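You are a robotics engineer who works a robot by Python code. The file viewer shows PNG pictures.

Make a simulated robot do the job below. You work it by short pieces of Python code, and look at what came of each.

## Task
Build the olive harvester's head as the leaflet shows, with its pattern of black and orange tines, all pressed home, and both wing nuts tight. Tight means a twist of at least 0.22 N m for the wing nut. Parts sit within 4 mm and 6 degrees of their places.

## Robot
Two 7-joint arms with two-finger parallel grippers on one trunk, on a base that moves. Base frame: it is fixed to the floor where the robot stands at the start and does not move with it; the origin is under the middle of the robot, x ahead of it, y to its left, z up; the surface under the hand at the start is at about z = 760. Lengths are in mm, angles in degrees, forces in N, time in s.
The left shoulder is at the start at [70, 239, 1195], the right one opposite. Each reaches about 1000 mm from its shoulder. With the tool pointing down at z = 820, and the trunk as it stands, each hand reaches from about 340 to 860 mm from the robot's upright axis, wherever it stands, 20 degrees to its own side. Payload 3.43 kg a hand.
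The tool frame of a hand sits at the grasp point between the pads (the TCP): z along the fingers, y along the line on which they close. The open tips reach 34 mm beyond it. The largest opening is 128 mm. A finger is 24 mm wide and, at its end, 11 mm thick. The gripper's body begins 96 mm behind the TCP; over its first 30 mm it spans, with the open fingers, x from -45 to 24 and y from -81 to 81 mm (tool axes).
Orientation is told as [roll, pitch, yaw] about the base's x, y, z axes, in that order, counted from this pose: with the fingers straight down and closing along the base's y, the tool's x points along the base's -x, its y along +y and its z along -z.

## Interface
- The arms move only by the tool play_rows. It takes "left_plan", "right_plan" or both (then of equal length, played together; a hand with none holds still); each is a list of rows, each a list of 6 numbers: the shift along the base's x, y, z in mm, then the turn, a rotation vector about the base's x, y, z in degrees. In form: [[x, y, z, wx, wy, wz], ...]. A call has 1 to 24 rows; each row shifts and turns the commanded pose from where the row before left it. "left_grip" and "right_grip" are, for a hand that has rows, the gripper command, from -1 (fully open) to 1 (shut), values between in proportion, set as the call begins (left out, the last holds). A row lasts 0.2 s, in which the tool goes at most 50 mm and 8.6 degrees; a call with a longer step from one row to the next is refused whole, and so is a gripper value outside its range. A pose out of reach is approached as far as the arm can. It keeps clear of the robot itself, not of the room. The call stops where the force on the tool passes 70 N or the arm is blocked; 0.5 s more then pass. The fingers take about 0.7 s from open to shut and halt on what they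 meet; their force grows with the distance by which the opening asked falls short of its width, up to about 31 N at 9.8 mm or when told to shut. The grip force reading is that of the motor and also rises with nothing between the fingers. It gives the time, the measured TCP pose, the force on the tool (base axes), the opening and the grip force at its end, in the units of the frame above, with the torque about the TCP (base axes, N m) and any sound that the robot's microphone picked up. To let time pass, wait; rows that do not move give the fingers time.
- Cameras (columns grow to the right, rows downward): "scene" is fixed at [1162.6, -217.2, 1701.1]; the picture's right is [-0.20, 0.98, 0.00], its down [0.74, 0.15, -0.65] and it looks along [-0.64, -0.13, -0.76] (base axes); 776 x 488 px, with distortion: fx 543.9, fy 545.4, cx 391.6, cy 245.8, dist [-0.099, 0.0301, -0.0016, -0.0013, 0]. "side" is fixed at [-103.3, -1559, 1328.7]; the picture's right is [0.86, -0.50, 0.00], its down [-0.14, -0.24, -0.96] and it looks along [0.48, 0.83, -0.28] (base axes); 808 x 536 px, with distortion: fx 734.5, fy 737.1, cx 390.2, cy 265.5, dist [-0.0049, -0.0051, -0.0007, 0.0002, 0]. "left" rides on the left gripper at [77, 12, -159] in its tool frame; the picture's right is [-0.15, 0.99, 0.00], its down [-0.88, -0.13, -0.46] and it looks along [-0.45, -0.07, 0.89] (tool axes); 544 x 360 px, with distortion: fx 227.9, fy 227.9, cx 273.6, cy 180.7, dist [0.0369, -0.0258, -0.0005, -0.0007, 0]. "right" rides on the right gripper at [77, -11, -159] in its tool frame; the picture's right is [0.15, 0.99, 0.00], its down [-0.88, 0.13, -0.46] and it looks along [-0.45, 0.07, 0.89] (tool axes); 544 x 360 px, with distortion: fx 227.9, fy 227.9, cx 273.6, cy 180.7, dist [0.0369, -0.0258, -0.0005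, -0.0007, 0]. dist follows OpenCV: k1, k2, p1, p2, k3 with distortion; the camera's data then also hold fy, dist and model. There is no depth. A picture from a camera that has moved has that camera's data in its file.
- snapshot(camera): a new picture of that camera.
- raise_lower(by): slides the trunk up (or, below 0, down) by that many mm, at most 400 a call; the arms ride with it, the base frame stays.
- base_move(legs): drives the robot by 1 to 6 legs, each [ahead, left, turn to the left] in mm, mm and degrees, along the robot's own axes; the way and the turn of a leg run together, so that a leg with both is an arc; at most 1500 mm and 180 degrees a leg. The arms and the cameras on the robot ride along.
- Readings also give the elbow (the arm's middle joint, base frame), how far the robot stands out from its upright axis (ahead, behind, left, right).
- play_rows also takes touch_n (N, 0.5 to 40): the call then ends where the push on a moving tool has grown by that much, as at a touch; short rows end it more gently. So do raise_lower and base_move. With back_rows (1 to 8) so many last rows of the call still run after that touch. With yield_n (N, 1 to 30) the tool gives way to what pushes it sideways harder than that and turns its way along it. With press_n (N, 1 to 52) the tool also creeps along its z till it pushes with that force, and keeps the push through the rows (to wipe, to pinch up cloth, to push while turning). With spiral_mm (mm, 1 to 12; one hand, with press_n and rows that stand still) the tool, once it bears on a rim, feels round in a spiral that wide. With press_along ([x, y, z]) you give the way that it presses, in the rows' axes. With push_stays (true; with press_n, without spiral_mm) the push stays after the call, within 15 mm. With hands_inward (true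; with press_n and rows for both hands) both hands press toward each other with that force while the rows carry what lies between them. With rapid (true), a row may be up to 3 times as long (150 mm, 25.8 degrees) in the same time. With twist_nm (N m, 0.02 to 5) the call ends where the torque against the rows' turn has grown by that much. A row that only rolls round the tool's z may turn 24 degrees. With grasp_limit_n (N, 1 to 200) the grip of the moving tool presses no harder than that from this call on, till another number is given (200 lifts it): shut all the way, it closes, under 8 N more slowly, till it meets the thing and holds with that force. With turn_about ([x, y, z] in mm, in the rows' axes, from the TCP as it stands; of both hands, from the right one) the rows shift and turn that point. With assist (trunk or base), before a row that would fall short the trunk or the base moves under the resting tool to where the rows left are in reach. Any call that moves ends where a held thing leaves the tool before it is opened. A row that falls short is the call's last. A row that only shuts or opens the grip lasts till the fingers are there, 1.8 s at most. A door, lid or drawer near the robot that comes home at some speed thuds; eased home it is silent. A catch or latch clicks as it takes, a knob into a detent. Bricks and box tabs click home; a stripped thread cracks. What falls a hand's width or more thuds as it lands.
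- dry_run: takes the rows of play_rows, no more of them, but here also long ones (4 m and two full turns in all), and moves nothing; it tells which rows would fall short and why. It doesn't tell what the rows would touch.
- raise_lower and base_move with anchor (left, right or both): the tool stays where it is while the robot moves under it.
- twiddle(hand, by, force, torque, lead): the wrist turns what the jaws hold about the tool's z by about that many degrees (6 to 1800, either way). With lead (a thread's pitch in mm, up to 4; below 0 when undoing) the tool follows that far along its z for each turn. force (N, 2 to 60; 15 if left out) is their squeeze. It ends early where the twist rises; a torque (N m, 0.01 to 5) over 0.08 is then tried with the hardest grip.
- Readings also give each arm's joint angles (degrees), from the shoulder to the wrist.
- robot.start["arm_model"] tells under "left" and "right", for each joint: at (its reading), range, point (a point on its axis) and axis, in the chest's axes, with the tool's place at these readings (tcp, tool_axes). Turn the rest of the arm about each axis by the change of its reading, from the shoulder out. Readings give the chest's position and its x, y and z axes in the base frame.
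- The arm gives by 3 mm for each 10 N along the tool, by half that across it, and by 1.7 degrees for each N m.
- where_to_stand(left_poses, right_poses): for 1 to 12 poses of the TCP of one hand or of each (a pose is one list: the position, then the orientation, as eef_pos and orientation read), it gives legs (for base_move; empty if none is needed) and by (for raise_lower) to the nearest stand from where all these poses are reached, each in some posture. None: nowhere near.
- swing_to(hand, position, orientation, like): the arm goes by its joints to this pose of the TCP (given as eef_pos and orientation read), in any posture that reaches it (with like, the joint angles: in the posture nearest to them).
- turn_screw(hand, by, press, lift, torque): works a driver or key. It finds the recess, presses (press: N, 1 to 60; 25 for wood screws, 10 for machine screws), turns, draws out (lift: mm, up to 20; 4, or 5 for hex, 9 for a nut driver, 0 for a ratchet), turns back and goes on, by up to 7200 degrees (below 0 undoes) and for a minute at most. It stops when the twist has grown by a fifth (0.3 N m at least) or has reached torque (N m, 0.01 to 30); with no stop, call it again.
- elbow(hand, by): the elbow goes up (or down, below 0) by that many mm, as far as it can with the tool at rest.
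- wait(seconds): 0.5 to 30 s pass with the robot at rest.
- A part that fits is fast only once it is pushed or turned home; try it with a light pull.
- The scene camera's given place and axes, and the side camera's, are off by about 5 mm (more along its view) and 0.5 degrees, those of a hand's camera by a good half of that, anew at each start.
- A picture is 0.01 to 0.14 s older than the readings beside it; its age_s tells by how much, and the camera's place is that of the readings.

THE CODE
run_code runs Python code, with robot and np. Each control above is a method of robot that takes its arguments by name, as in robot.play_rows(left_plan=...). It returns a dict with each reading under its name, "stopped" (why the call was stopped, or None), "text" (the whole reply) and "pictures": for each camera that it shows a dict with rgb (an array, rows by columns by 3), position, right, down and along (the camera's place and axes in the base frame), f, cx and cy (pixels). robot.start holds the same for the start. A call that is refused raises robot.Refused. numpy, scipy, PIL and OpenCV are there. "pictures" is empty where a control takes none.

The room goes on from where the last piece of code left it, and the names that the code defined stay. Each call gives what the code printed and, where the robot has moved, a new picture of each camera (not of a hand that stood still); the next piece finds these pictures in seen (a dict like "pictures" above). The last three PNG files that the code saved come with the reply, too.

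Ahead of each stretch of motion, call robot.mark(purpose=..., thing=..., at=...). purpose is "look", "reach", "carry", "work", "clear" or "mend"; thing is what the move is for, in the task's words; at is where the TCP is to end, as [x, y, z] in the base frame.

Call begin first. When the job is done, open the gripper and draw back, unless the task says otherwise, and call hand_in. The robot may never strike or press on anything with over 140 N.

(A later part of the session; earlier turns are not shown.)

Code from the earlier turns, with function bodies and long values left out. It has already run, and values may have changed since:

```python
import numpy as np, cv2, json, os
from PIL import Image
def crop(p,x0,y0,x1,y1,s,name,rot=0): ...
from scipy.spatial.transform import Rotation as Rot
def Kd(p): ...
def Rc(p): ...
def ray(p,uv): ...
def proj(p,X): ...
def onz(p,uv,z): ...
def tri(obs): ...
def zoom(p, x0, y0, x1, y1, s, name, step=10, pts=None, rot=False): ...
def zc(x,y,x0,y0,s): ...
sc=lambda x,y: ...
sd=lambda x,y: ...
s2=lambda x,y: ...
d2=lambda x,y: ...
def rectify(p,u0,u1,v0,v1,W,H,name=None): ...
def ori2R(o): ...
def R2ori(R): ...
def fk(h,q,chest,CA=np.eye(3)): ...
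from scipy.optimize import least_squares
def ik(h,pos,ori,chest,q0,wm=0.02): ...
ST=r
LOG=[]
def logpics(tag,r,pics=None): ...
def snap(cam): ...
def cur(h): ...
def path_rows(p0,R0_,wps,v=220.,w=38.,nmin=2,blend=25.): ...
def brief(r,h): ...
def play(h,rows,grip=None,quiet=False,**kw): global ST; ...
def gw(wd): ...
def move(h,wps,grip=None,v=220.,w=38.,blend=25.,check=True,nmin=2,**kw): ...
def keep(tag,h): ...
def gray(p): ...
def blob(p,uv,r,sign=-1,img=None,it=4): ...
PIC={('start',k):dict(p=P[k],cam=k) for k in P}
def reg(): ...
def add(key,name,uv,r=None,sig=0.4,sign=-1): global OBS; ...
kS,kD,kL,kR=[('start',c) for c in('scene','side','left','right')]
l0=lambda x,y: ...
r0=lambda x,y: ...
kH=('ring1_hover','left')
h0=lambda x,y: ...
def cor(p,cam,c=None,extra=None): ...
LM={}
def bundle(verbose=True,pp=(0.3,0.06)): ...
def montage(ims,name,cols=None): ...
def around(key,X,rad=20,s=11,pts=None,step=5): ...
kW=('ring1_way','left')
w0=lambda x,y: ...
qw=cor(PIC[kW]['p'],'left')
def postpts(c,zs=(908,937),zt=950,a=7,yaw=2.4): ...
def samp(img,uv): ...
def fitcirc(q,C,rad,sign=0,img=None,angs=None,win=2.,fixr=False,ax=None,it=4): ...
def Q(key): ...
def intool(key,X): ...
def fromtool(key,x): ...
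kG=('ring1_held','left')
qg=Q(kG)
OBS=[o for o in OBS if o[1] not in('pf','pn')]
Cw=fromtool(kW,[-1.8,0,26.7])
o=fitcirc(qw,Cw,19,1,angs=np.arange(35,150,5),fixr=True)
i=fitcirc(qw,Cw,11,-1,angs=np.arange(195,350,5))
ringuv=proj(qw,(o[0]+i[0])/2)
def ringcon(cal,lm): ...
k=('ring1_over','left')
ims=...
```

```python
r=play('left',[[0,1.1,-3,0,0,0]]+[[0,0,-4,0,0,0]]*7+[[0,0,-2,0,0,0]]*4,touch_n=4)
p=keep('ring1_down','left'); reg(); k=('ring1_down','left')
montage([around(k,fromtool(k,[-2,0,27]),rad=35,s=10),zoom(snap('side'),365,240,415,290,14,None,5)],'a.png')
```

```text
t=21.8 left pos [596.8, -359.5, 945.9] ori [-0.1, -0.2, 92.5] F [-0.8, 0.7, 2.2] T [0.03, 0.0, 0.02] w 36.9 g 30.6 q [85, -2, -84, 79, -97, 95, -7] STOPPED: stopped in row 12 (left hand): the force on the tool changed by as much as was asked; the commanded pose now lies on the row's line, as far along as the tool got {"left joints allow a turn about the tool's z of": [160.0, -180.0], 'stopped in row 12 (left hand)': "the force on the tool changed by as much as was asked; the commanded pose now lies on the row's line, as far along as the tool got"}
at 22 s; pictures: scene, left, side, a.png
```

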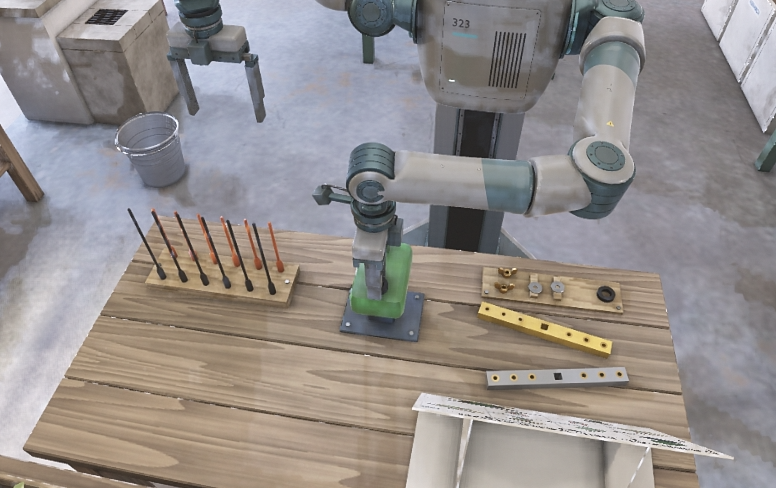

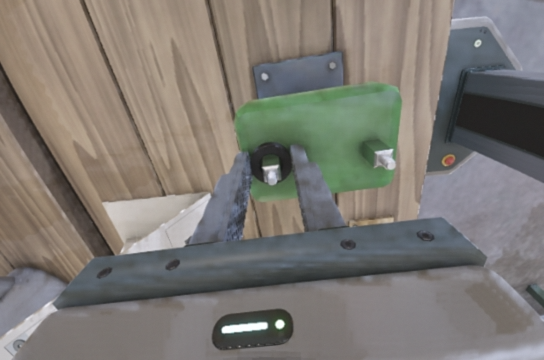

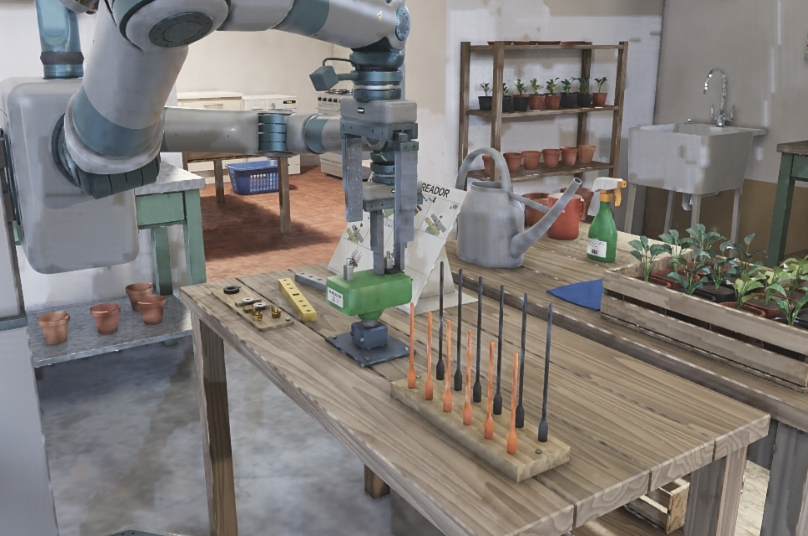

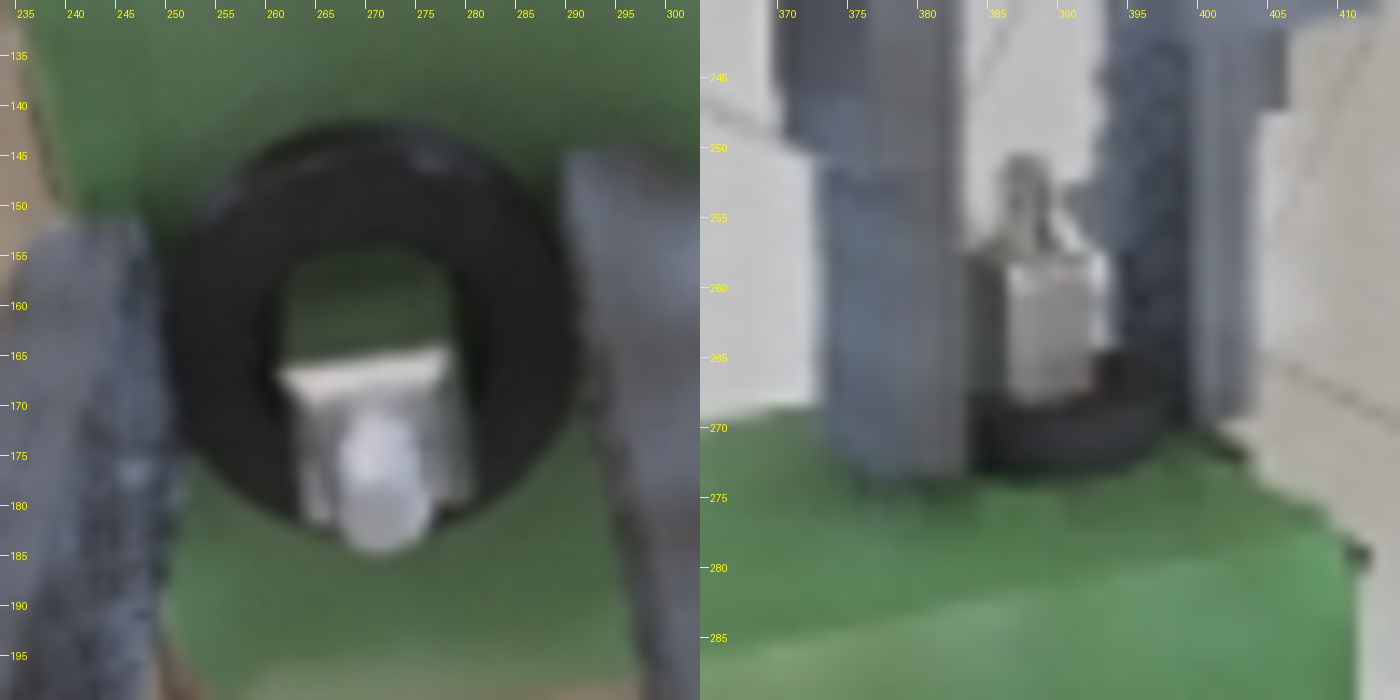

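```python
CMD={'left':[np.array([597.1,-361.1,945.5]),ori2R([0,0,92.3])]}
CMD['left'][1]=ori2R([0,0,92.4])
def play(h,rows,grip=None,quiet=False,**kw):
    global ST
    a={h+'_plan':[[float(x) for x in r_] for r_ in rows]}
    if grip is not None: a[h+'_grip']=float(grip)
    p0,R_=CMD[h]
    r=robot.play_rows(**a,**kw); ST=r
    A=np.array(rows,float); pts=p0+np.r_[[[0,0,0]],np.cumsum(A[:,:3],0)]; Rs=[R_]
    for w_ in A[:,3:]: Rs.append(Rot.from_rotvec(w_,degrees=True).as_matrix()@Rs[-1])
    m,Rm=cur(h)
    if r['stopped'] or any(k in kw for k in('press_n','yield_n')):
        if any(k in kw for k in('press_n','yield_n')) or 'twist_nm' in kw: CMD[h]=[m,Rm]
        else:
            best=None
            for i in range(len(A)):
                d=pts[i+1]-pts[i]; t=np.clip((m-pts[i])@d/max(d@d,1e-9),0,1); e=np.linalg.norm(pts[i]+t*d-m)
                if best is None or e<best[0]: best=(e,pts[i]+t*d,Rs[i+1])
            CMD[h]=[best[1],best[2]]
    else: CMD[h]=[pts[-1],Rs[-1]]
    if not quiet:
        brief(r,h); print('    cmd',CMD[h][0],R2ori(CMD[h][1]),' read-cmd',m-CMD[h][0])
    return r
def brief(r,h):
    s=f"t={r['clock']} {h} pos {r[h+'_eef_pos']} ori {r[h+'_orientation']} F {r[h+'_contact_force']} T {r[h+'_torque']} w {r[h+'_gripper_width']} g {r[h+'_grasp_force']} q {np.round(r[h+'_joint angles']).astype(int).tolist()} chest z {r['chest position'][2]}"
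    known=set(robot.start.keys()); o='left' if h=='right' else 'right'
    ex={k:v for k,v in r.items() if k not in known}
    ex2={k:v for k,v in ex.items() if 'joints allow' not in k and not k.startswith(o) and not k.startswith('stopped')}
    if r['stopped']: s+=' STOPPED: '+str(r['stopped'])
    if ex2: s+=' '+str(ex2)
    lines=[l for l in r['text'].split('\n') if l.split(':')[0] not in known and l.split(':')[0] not in ex and l.strip()]
    if lines: s+=' | '+' ; '.join(lines)
    print(s)
def move(h,wps,grip=None,v=220.,w=38.,blend=25.,check=True,nmin=2,pre=0,post=0,**kw):
    p0,R_=CMD[h]; rows=[[0.]*6]*pre+path_rows(p0,R_,wps,v,w,nmin,blend)+[[0.]*6]*post
    if len(rows)>24: raise ValueError('too many rows %d'%len(rows))
    if check:
        d=robot.dry_run(**{h+'_plan':rows})
        if 'every row is in reach' not in d['text']: print(d['text']); raise ValueError('dry run')
    return play(h,rows,grip,**kw)
def keep(tag,h):
    p=snap(h); e=dict(tag=tag,cam=h,p=p,pos=np.array(ST[h+'_eef_pos']),ori=np.array(ST[h+'_orientation']),w=ST[h+'_gripper_width'],cmd=(CMD[h][0].copy(),CMD[h][1].copy()))
    LOG.append(e); PIC[(tag,h)]=e; return (tag,h)
robot.mark(purpose='clear',thing='first spacer ring',at=[597,-361,1000])
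play('left',[[0]*6],grip=gw(56))
robot.mark(purpose='reach',thing='second spacer ring',at=[419.6,99.2,804])
r=move('left',[([597,-361,1005],None),([560,-250,1000],None),([419.6,99.2,860],None),([419.6,99.2,835],[0,0,92.3])])
k=keep('ring2_hover','left')
montage([around(k,LM['r2'],rad=40,s=10,pts=[LM['r2']])],'a.png')
```

```text
t=22.4 left pos [596.6, -359.9, 945.7] ori [-0.1, -0.3, 92.5] F [-0.2, 0.4, -0.4] T [-0.03, 0.0, 0.01] w 55.7 g 0.1 q [85, -2, -84, 79, -97, 96, -7] chest z 1193.0 {'left_mean force': [0.23, 0.2, -0.09]}
    cmd [ 597.1 -361.1  945.5] [ 0.   0.  92.4]  read-cmd [-0.5  1.2  0.2]
t=26.0 left pos [418.1, 102.1, 834.6] ori [-0.1, -0.2, 92.5] F [0.1, 0.3, 0.4] T [-0.02, 0.02, 0.0] w 55.7 g 0.1 q [70, 67, -89, 134, -108, 83, -20] chest z 1190.0
    cmd [419.6  99.2 835. ] [ 0.   0.  92.3]  read-cmd [-1.5  2.9 -0.4]
at 26 s; pictures: scene, left, side, a.png
```

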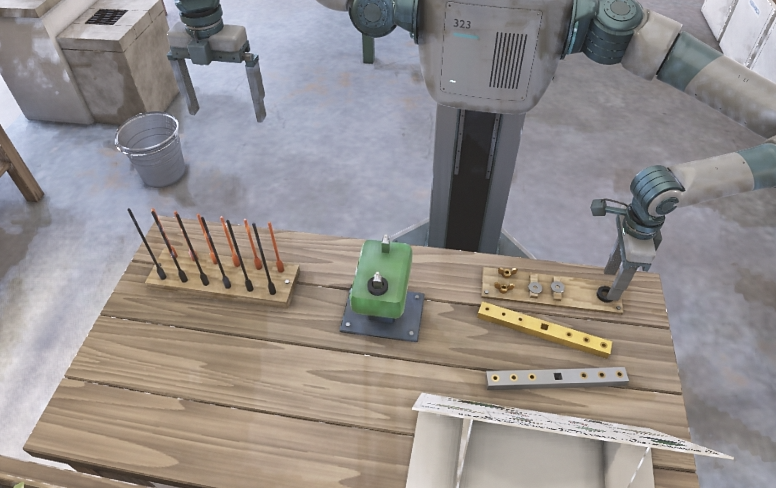

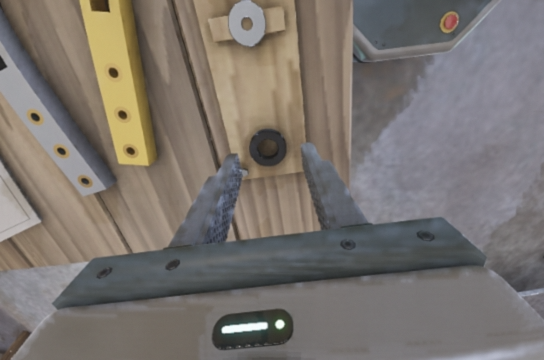

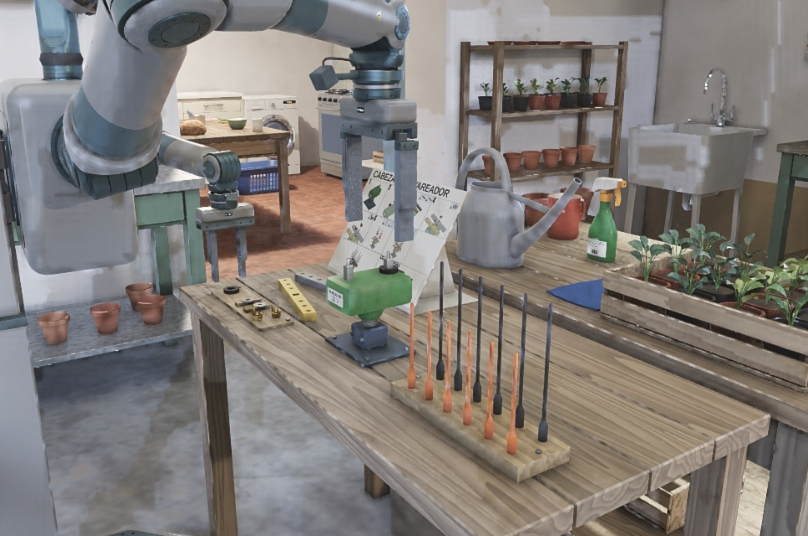

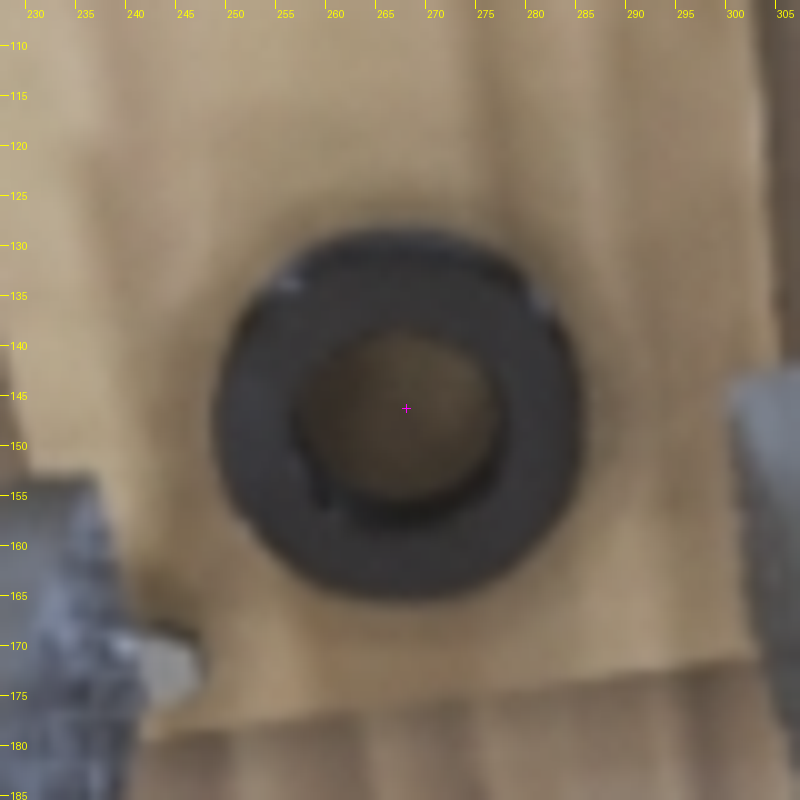

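```python
def ringfit(k,ztool):
    q=Q(k); C=onz(q,proj(q,fromtool(k,[0,0,ztool])),PIC[k]['pos'][2]-ztool)
    for _ in range(2):
        o=fitcirc(q,C,19,1,angs=np.arange(35,150,5),fixr=True,win=3); i=fitcirc(q,C,10.4,-1,angs=np.arange(195,350,5),win=3,fixr=True); C=(o[0]+i[0])/2
    return intool(k,C),intool(k,o[0])-intool(k,i[0])
t,e=ringfit(k,834.6-777); print(t,e)
d=CMD['left'][1]@np.r_[t[:2],0]
tgt=CMD['left'][0]+d; tgt[2]=804
move('left',[(tgt,None)],v=80)
play('left',[[0]*6],grip=1)
robot.mark(purpose='carry',thing='second spacer ring',at=[506,-362,945])
r=move('left',[(tgt+[3,-5,60],None),([497,-290,1000],None),([505.5,-362,1000],None),([505.5,-362,981],[0,0,92.3])],blend=15)
k=keep('ring2_over','left')
print(ringfit(k,26.7))
montage([around(k,fromtool(k,[0,0,27]),rad=28,s=14),around(k,fromtool(k,[0,0,27]),rad=28,s=14,pts=postpts(LM['qn'],zs=(936,),zt=951))],'a.png')
```

```text
[ 0.93 -2.05 57.6 ] [ 0.56  0.1  -0.  ]
t=26.9 left pos [419.9, 100.1, 803.0] ori [-0.1, -0.2, 92.5] F [0.3, -0.4, 0.5] T [-0.03, -0.01, -0.04] w 55.7 g 0.1 q [66, 66, -90, 132, -112, 81, -20] chest z 1189.9
    cmd [421.69  98.35 804.  ] [ 0.   0.  92.3]  read-cmd [-1.79  1.75 -1.  ]
t=27.4 left pos [419.6, 100.6, 803.1] ori [0.0, -0.3, 92.3] F [-0.7, 0.7, -0.5] T [0.02, -0.02, -0.01] w 37.0 g 31.2 q [66, 66, -90, 132, -112, 81, -20] chest z 1189.9 {'left_mean force': [0.32, 0.15, 0.26]}
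    cmd [421.69  98.35 804.  ] [ 0.   0.  92.3]  read-cmd [-2.09  2.25 -0.9 ]
t=30.9 left pos [504.2, -360.0, 980.3] ori [0.0, -0.2, 92.5] F [0.3, 0.3, -0.8] T [-0.02, 0.05, -0.01] w 37.0 g 31.0 q [88, -1, -83, 96, -92, 97, 9] chest z 1189.3
    cmd [ 505.5 -362.   981. ] [ 0.   0.  92.3]  read-cmd [-1.3  2.  -0.7]
(array([ 0.35,  0.65, 26.7 ]), array([-0.3 , -0.03,  0.  ]))
at 31 s; pictures: scene, left, side, a.png
```

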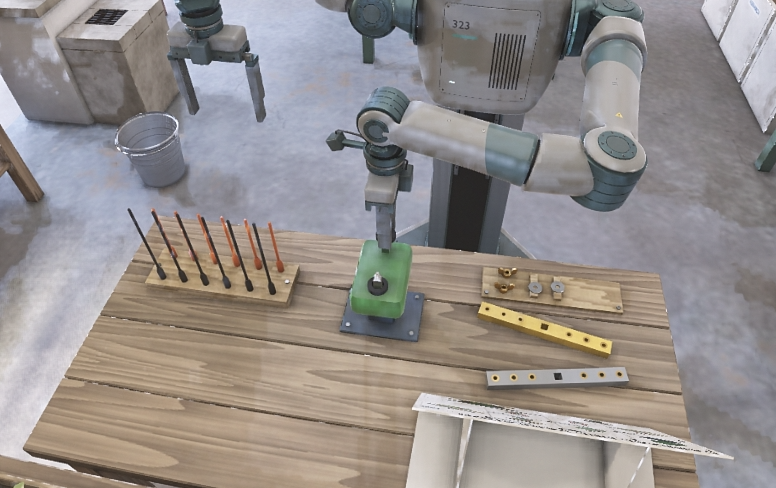

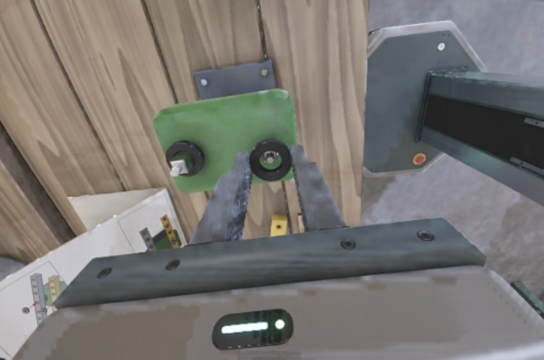

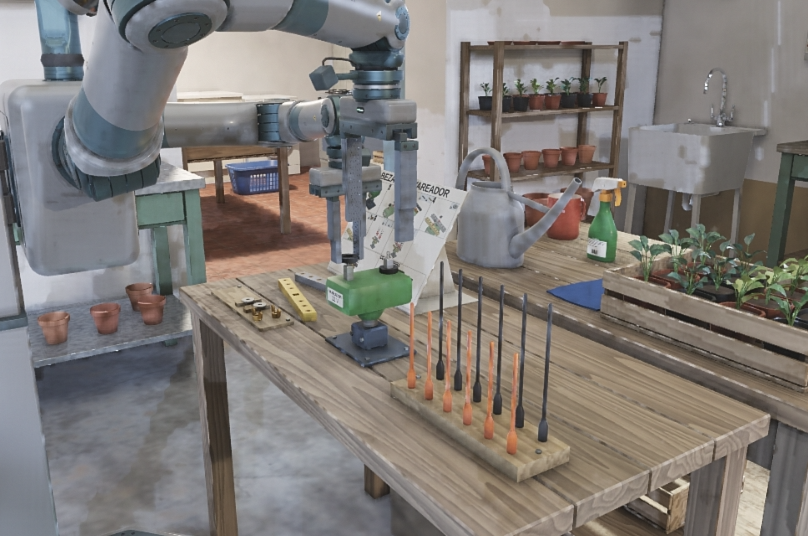

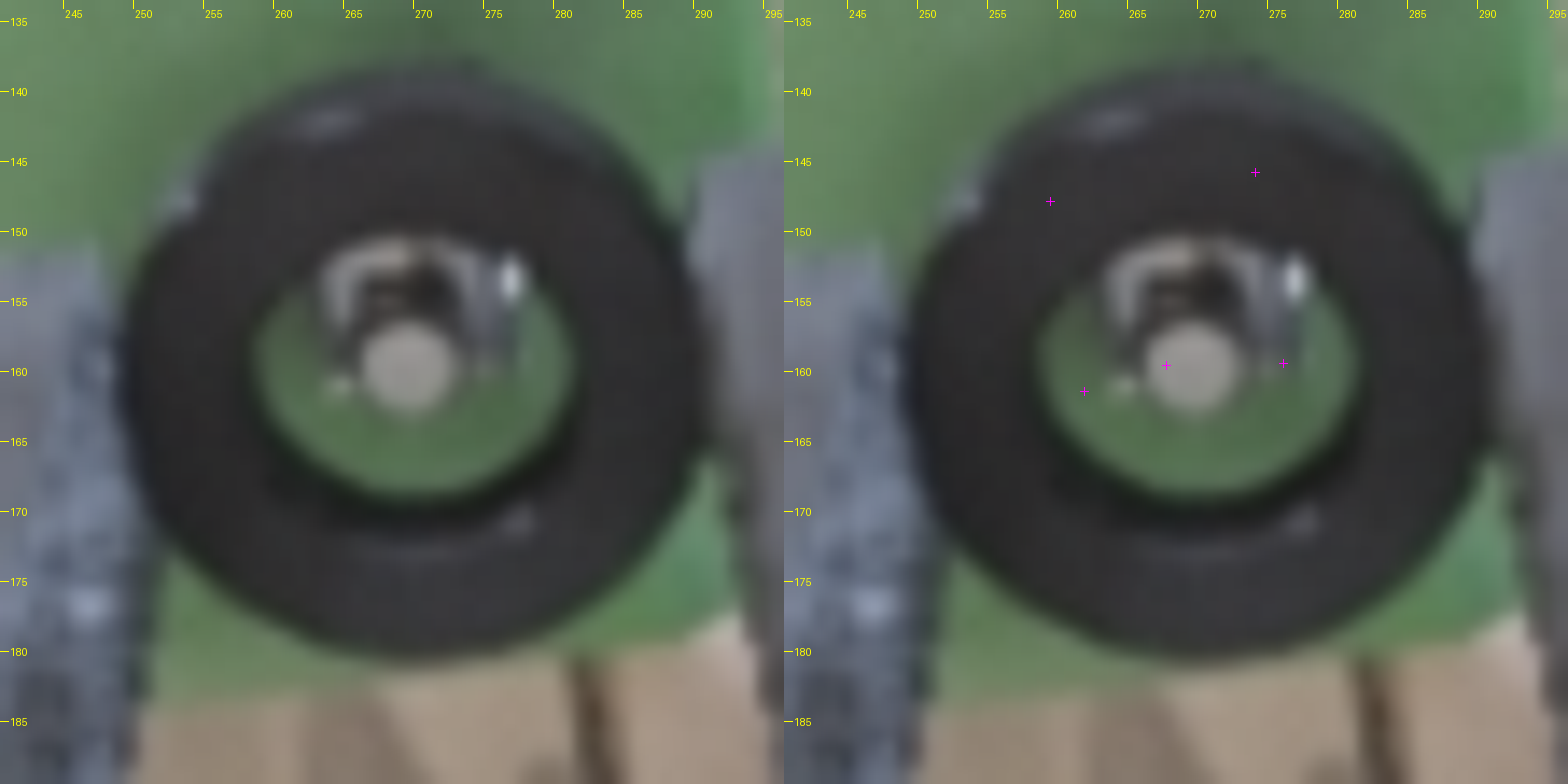

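```python
r=play('left',[[0.3,-0.4,-3,0,0,0]]+[[0,0,-4.5,0,0,0]]*6+[[0,0,-2,0,0,0]]*5,touch_n=4)
k=keep('ring2_down','left')
montage([around(k,fromtool(k,[0,0,27]),rad=35,s=10),zoom(snap('side'),325,245,375,295,14,None,5)],'a.png')
```

```text
t=33.1 left pos [505.3, -361.4, 954.7] ori [0.0, -0.2, 92.4] F [0.2, -0.3, -0.3] T [0.03, 0.02, -0.02] w 37.0 g 31.1 q [86, -1, -85, 96, -94, 96, 9] chest z 1189.3 STOPPED: stopped in row 9 (left hand): the force on the tool changed by as much as was asked; the commanded pose now lies on the row's line, as far along as the tool got
    cmd [ 505.8 -362.4  954.7] [ 0.   0.  92.3]  read-cmd [-0.5  1.   0. ]
at 33 s; pictures: scene, left, side, a.png
```

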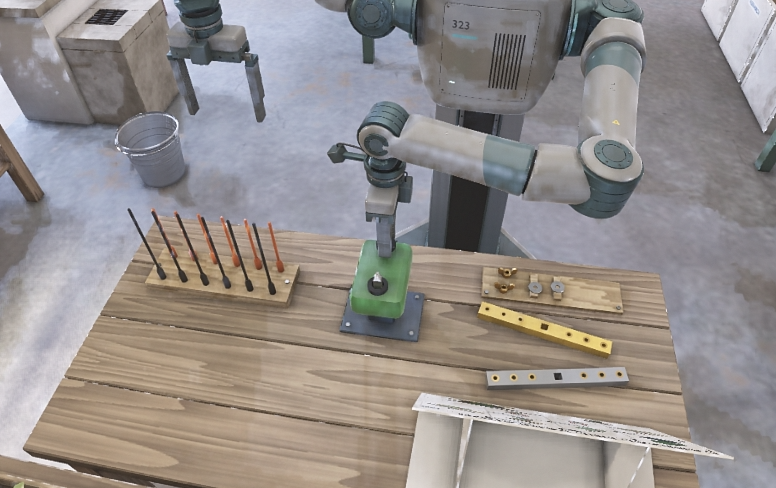

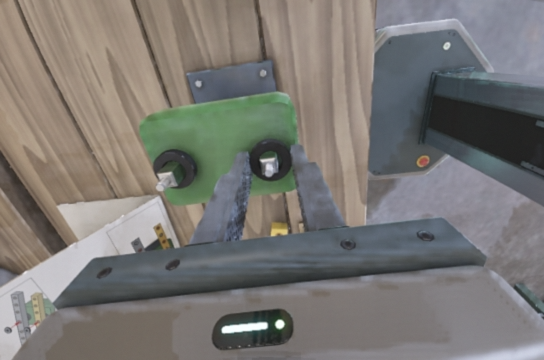

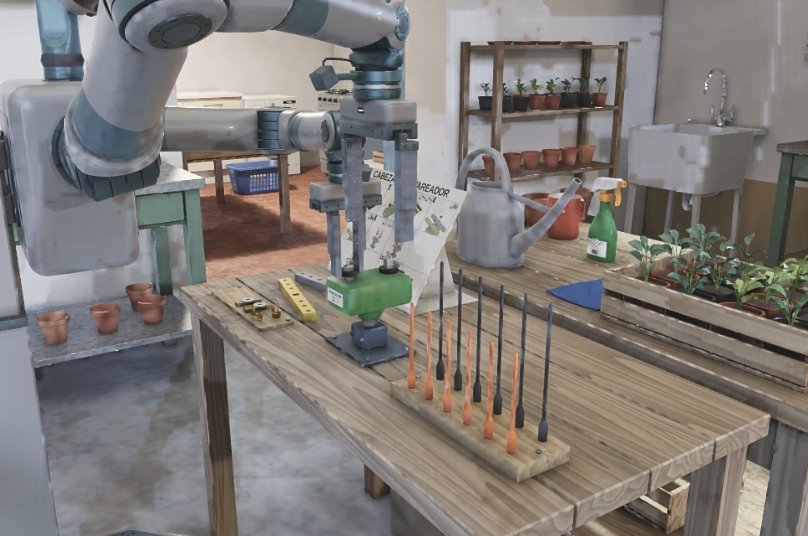

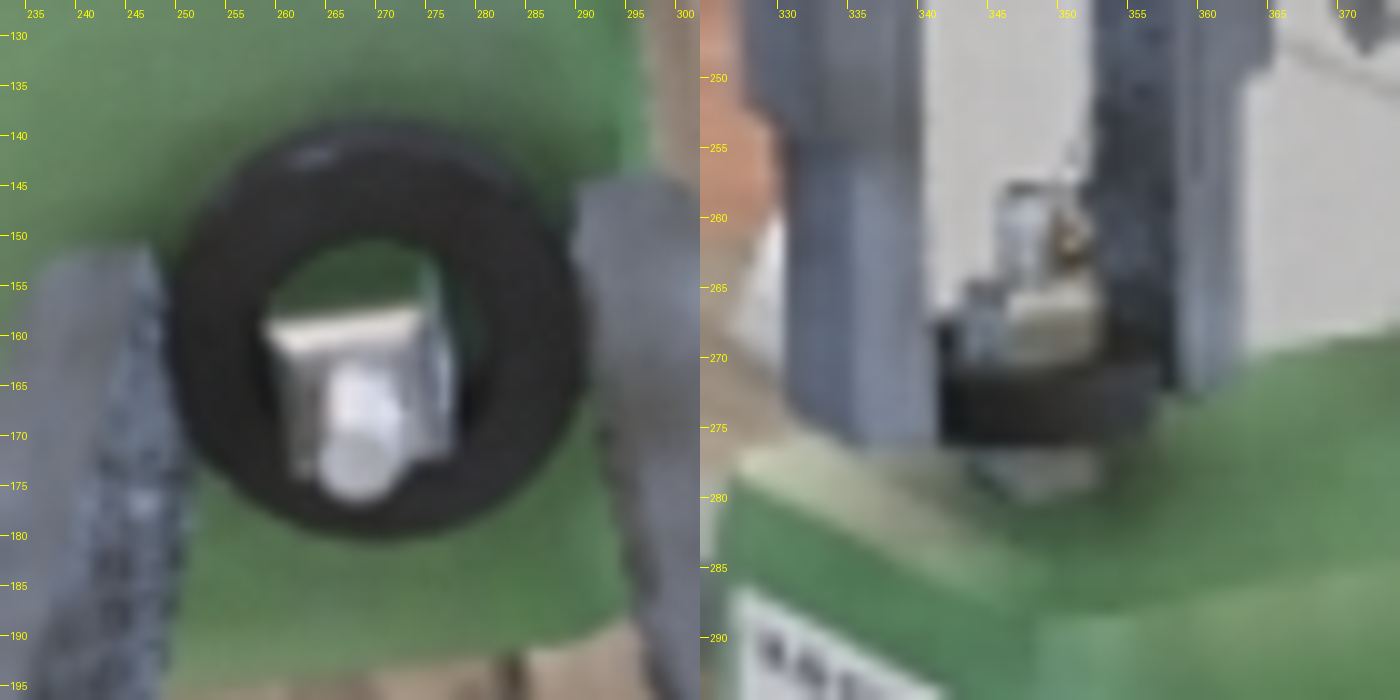

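```python
r=play('left',[[0.9,0,-2.5,0,0,0]]+[[0,0,-2.5,0,0,0]]*4,touch_n=5)
k=keep('ring2_down2','left')
montage([around(k,fromtool(k,[0,0,27]),rad=35,s=10),zoom(snap('side'),325,245,375,295,14,None,5)],'a.png')
```

```text
t=34.9 left pos [504.7, -360.5, 945.9] ori [0.0, -0.2, 92.5] F [0.4, 0.5, -0.3] T [0.01, -0.05, 0.01] w 37.0 g 30.8 q [85, -1, -85, 96, -94, 95, 9] chest z 1189.2 STOPPED: stopped in row 5 (left hand): the force on the tool changed by as much as was asked; the commanded pose now lies on the row's line, as far along as the tool got
    cmd [ 506.7 -362.4  945.9] [ 0.   0.  92.3]  read-cmd [-2.   1.9  0. ]
at 35 s; pictures: scene, left, side, a.png
```

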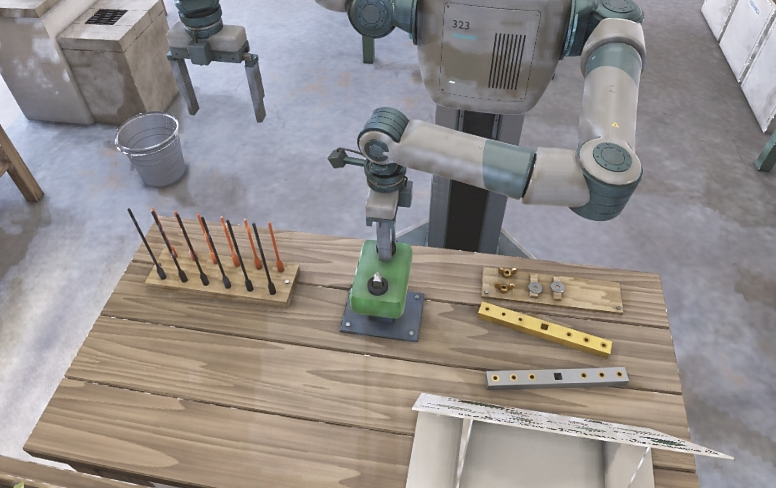

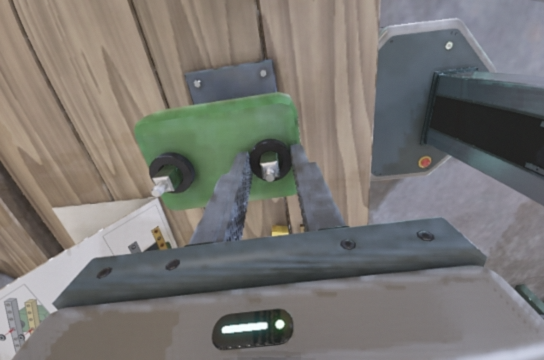

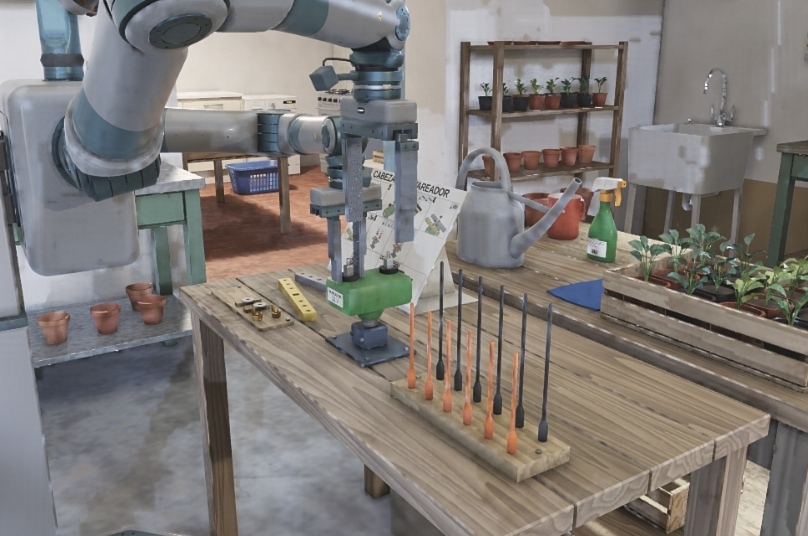

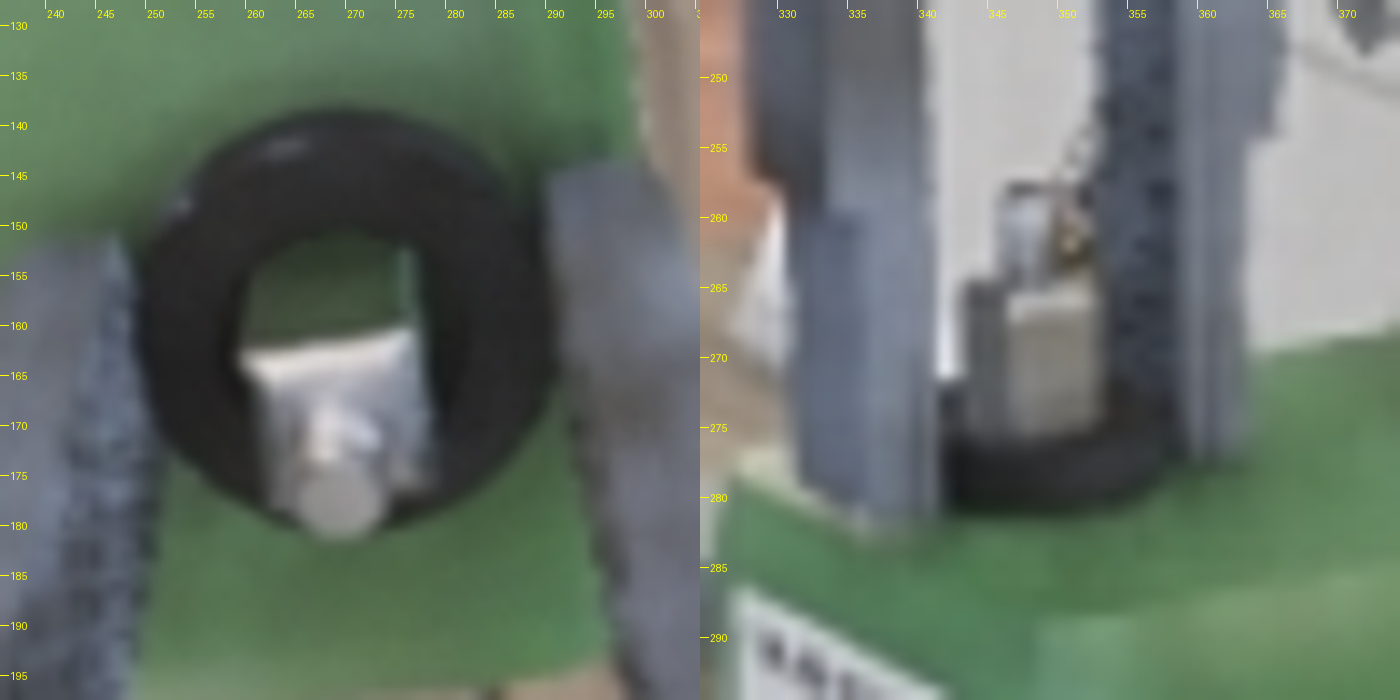

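```python
OFF={'left':np.array([1.55,-1.25,0.2])}
robot.mark(purpose='clear',thing='second spacer ring',at=[507,-362,1000])
play('left',[[0]*6],grip=gw(50))
robot.mark(purpose='reach',thing='grey bar',at=[640,-2,798])
g=LM['gsq']+OFF['left']
r=move('left',[([506.7,-362.4,1005],None),([545,-260,1000],None),([g[0],g[1],870],None),([g[0],g[1],830],[0,0,102.3])])
k=keep('grey_hover','left')
montage([around(k,LM['gsq'],rad=100,s=5,step=10,pts=[LM[n] for n in ['gsq','g1','g2','g3','g4','g5','g6']])],'a.png')
```

```text
t=35.7 left pos [504.4, -360.9, 945.9] ori [0.1, -0.3, 92.4] F [1.4, -0.9, -0.1] T [-0.01, 0.0, 0.01] w 50.0 g 0.0 q [85, -1, -85, 96, -94, 95, 9] chest z 1189.3 {'left_mean force': [0.03, -0.26, 0.3]}
    cmd [ 506.7 -362.4  945.9] [ 0.   0.  92.3]  read-cmd [-2.3  1.5  0. ]
t=39.0 left pos [639.5, -1.6, 831.8] ori [-0.1, 0.1, 102.3] F [-0.4, -0.6, 0.1] T [0.01, -0.01, 0.02] w 50.0 g 0.1 q [75, 38, -86, 95, -102, 85, -22] chest z 1194.1
    cmd [641.74  -3.29 830.  ] [  0.    0.  102.3]  read-cmd [-2.24  1.69  1.8 ]
at 39 s; pictures: scene, left, side, a.png
```

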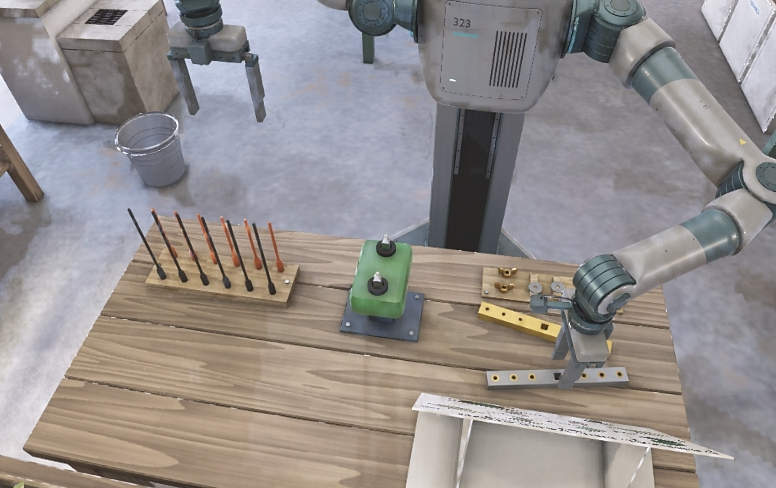

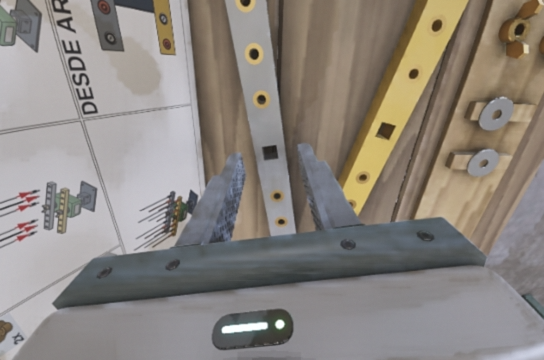

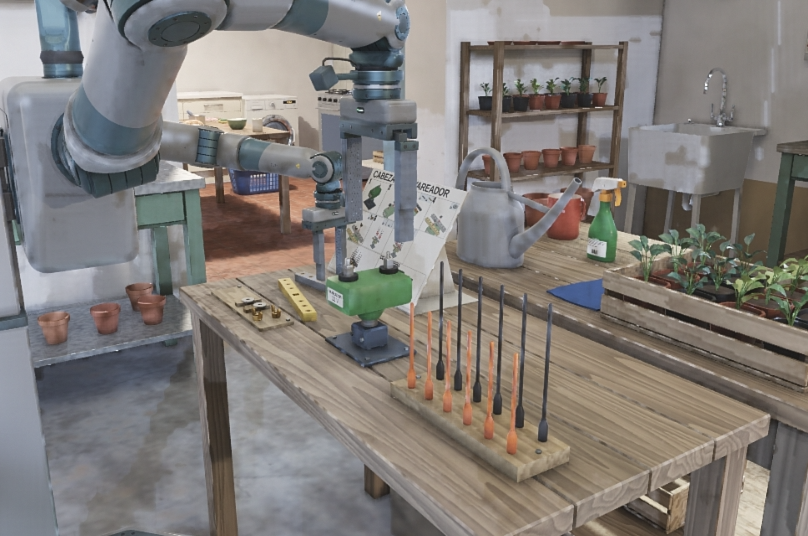

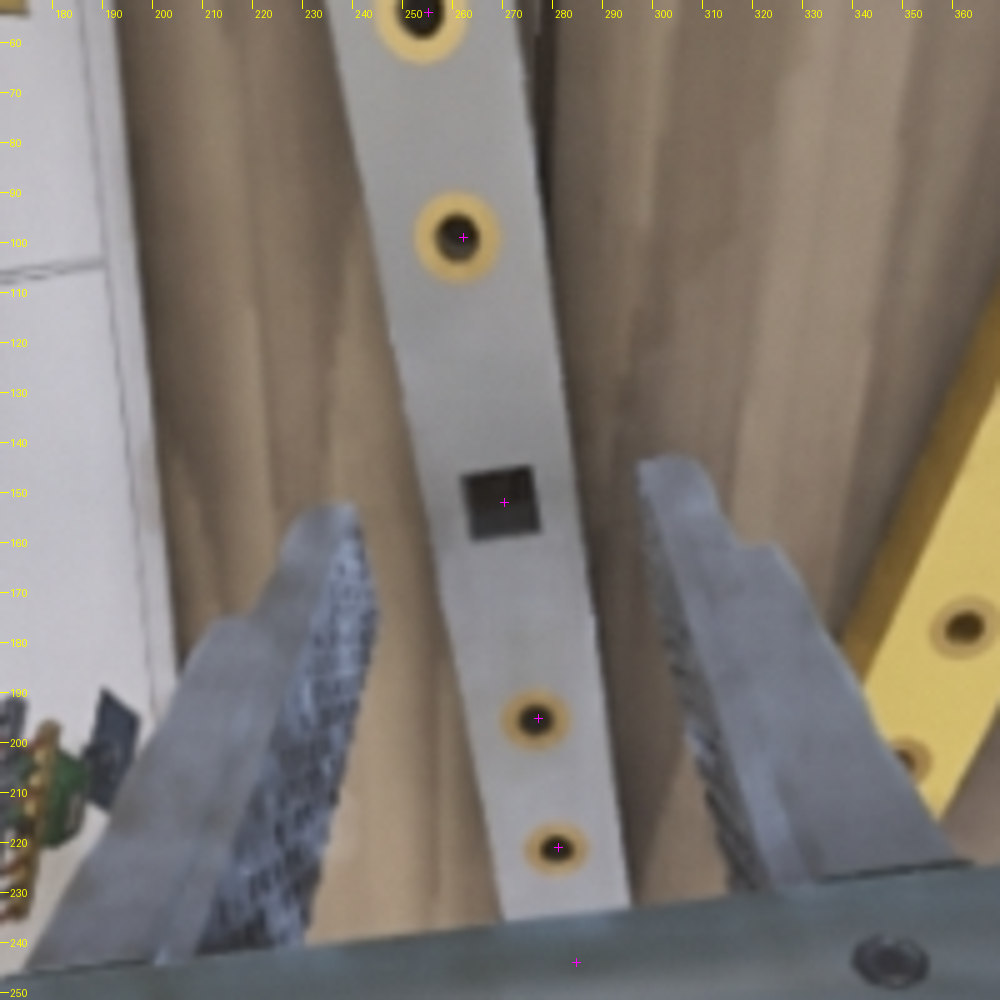

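```python
def holefit(k,X,z=None):
    q=Q(k); X=np.array(X,float)
    C=onz(q,blob(q,proj(q,X),6),X[2])
    C,rad,rms=fitcirc(q,C,3.9,1,win=1.8)
    return C,rad,rms
for kk,names in [(('grey_hover','left'),['g2','g3','g4','g5','y2','y3','y4']),(('ring2_hover','left'),['y4','y5','y6','g4','g5','g6'])]:
    for n in names:
        C,rad,rms=holefit(kk,LM[n]); add(kk,n,proj(Q(kk),C),sig=.3); print(n,C-LM[n],round(rad,2),round(rms,2))
kk=('grey_hover','left')
add(kk,'gsq',proj(Q(kk),LM['gsq']),13,.3); add(kk,'ysq',proj(Q(kk),LM['ysq']),15,.4)
for k2,ns in[(kk,('w1','w2')),(('ring2_hover','left'),('w2',))]:
  for n in ns:
    q=Q(k2); o=fitcirc(q,LM[n],14.6,-1,img=q['rgb'][...,2].astype(float),win=3); i=fitcirc(q,o[0],4.5,1,img=q['rgb'][...,2].astype(float)); add(k2,n,proj(q,(o[0]+i[0])/2),sig=.4)
ex=bundle(pp=(0.7,0.1))
for n in ['qf','qn','w1','w2','ysq','gsq']: print(n,LM[n])
t=intool(kk,onz(Q(kk),[o[2] for o in OBS if o[0]==kk and o[1]=='gsq'][0],LM['gsq'][2])); print(t)
d=CMD['left'][1]@np.r_[t[:2],0]; tgt=CMD['left'][0]+d; tgt[2]=798
move('left',[(tgt,None)],v=80)
play('left',[[0]*6],grip=1)
k=keep('grey_held','left')
```

```text
g2 [ 1.28 -0.1   0.  ] 3.86 0.08
g3 [0.99 0.31 0.  ] 3.92 0.07
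g4 [0.58 0.47 0.  ] 3.76 0.09
g5 [0.38 0.54 0.  ] 3.69 0.12
y2 [ 0.3  -0.45  0.  ] 3.93 0.07
y3 [ 0.3  -0.19  0.  ] 3.86 0.06
y4 [0.2  0.13 0.  ] 3.85 0.11
y4 [1.14 0.91 0.  ] 3.86 0.08
y5 [1.26 1.1  0.  ] 3.85 0.08
y6 [1.34 1.22 0.  ] 3.85 0.1
g4 [1.57 1.06 0.  ] 3.81 0.09
g5 [1.59 1.22 0.  ] 3.79 0.1
g6 [1.59 1.21 0.  ] 3.75 0.11
scene [ 2.81  2.07 -8.17  0.24 -0.19  0.05] +- [2.73 3.05 2.23 0.16 0.14 0.1 ]
side [-0.42  1.83  0.8  -0.07  0.09  0.13] +- [3.   3.42 4.46 0.12 0.11 0.18]
left [ 1.68  0.32 -2.41 -0.08  0.47  0.14] +- [0.48 1.2  1.54 0.11 0.1  0.1 ]
right [ 1.78 -0.17  4.58  0.23 -0.05 -0.17] +- [1.55 1.6  2.48 0.17 0.16 0.15]
('grey_hover', 'left') rms 0.10 [] [ 0.4  -0.11  0.42 -0.   -0.01  0.1 ]
('leaf', 'left') rms 0.06 [] [-0.11  0.17  0.11 -0.02 -0.01 -0.01]
('ring1_held', 'left') rms 0.08 [] [-0.18  0.13 -0.42 -0.    0.02 -0.1 ]
('ring1_hover', 'left') rms 0.08 [] [-0.48  0.05  0.48 -0.01 -0.01 -0.01]
('ring1_way', 'left') rms 0.11 [] [ 0.26  0.1  -0.19 -0.03  0.03  0.03]
('ring2_hover', 'left') rms 0.04 [] [ 0.18 -0.57  0.1   0.05  0.03  0.02]
('start', 'left') rms 0.12 [] [ 0.05  0.25 -0.67  0.01  0.01 -0.01]
('start', 'right') rms 0.17 [] [ 0.2  -0.02  0.2   0.03 -0.01 -0.03]
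('start', 'scene') rms 0.13 [] 
('start', 'side') rms 0.19 [] 
qf [ 594.99 -357.77  936.22]
qn [ 505.3  -361.27  936.24]
w1 [435.52 -51.91 777.33]
w2 [424.58  -4.19 777.36]
ysq [533.37 -30.47 778.51]
gsq [640.36  -1.99 778.22]
[ 0.53 -1.   53.58]
t=40.3 left pos [642.4, -2.2, 799.2] ori [-0.1, 0.1, 102.3] F [-0.3, -0.2, -0.8] T [0.01, 0.0, 0.0] w 50.0 g 0.0 q [73, 38, -87, 92, -104, 83, -23] chest z 1194.1
    cmd [642.83  -3.6  798.  ] [  0.    0.  102.3]  read-cmd [-0.43  1.4   1.2 ]
t=40.9 left pos [642.3, -2.2, 799.0] ori [0.0, 0.1, 102.3] F [0.4, -0.2, 0.7] T [-0.02, -0.05, -0.01] w 29.8 g 30.4 q [73, 38, -87, 92, -104, 83, -23] chest z 1194.0 {'left_mean force': [-0.05, 0.0, 0.1]}
    cmd [642.83  -3.6  798.  ] [  0.    0.  102.3]  read-cmd [-0.53  1.4   1.  ]
at 41 s; pictures: scene, left, side
```

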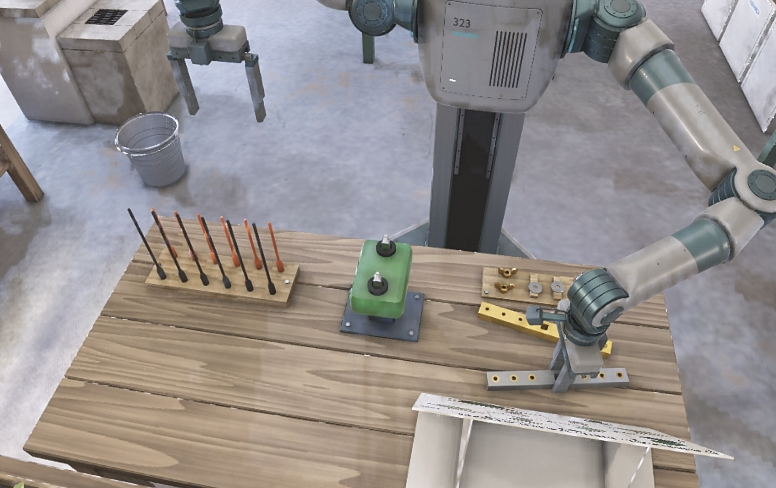

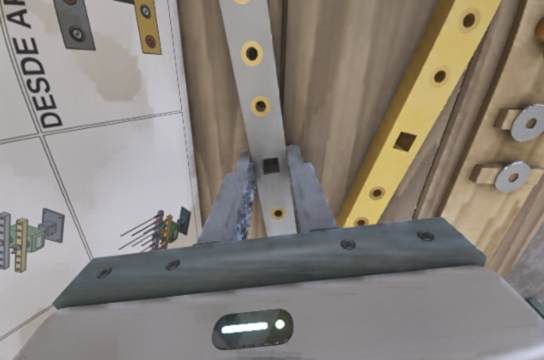

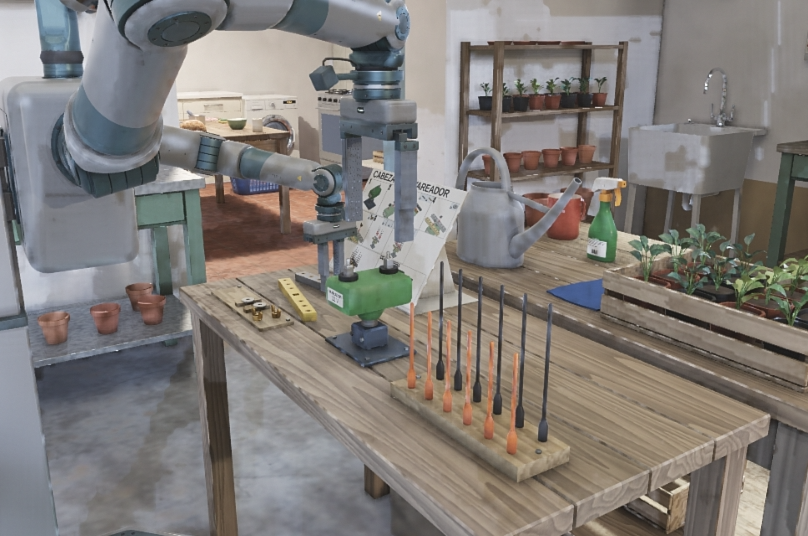

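```python
def barfit(k,z0=20.5,x0=0):
    q=Q(k); ds=[85,50,0,-50]; uv=[]
    for d in ds:
        X=fromtool(k,[x0+d,0,z0])
        if d==0: uv.append(blob(q,proj(q,X),15))
        else: uv.append(proj(q,holefit(k,X)[0]))
    uv=np.array(uv)
    def f(x,fix=False):
        u=np.array([np.cos(x[3])*np.cos(x[4]),np.sin(x[3]),np.sin(x[4])])
        return np.r_[(proj(q,np.array([fromtool(k,x[:3]+d*u) for d in ds]))-uv).ravel(), x[4]*(1e4 if fix else 0)]
    a=least_squares(f,[0,0,z0,0,0]); b=least_squares(f,[0,0,z0,0,0],args=(True,))
    print('bar in tool',a.x[:3],np.degrees(a.x[3:]),a.fun.round(2),'| level',b.x[:3],np.degrees(b.x[3]),b.fun.round(2)); return b.x
B0=barfit(k)
robot.mark(purpose='carry',thing='grey bar',at=[596,-358,958])
c=CMD['left'][0]
r=move('left',[(c+[-3,0,60],None),([612,-120,1005],None),([597,-359,1005],[0,0,92.3]),([597,-359,994],[0,0,92.3])],blend=20)
k=keep('grey_over','left'); B1=barfit(k)
montage([around(k,fromtool(k,[0,0,21]),rad=22,s=16,pts=[[*LM['qf'][:2],951]]),zoom(snap('side'),365,225,415,275,14,None,5)],'a.png')
```

```text
bar in tool [-0.63  1.46 20.19] [0.01 0.35] [ 0.05  0.04  0.   -0.14 -0.17  0.18  0.12 -0.08  0.  ] | level [-0.61  1.47 20.02] 0.037593372506578626 [ 0.04 -0.02  0.02 -0.06 -0.16  0.25  0.1  -0.17  0.  ]
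t=44.2 left pos [595.2, -356.7, 993.0] ori [0.0, 0.1, 92.4] F [0.1, 0.4, -1.5] T [0.03, -0.01, 0.03] w 29.7 g 30.4 q [89, -2, -83, 80, -92, 97, -7] chest z 1195.6
    cmd [ 597. -359.  994.] [ 0.   0.  92.3]  read-cmd [-1.8  2.3 -1. ]
bar in tool [ 0.31  1.18 18.21] [ 0.02 -0.61] [ 0.03 -0.1   0.15  0.25 -0.44 -0.22  0.26  0.07 -0.  ] | level [ 0.29  1.16 18.52] -0.020602343751310294 [ 0.05  0.01  0.12  0.1  -0.46 -0.34  0.28  0.22 -0.  ]
at 44 s; pictures: scene, left, side, a.png
```

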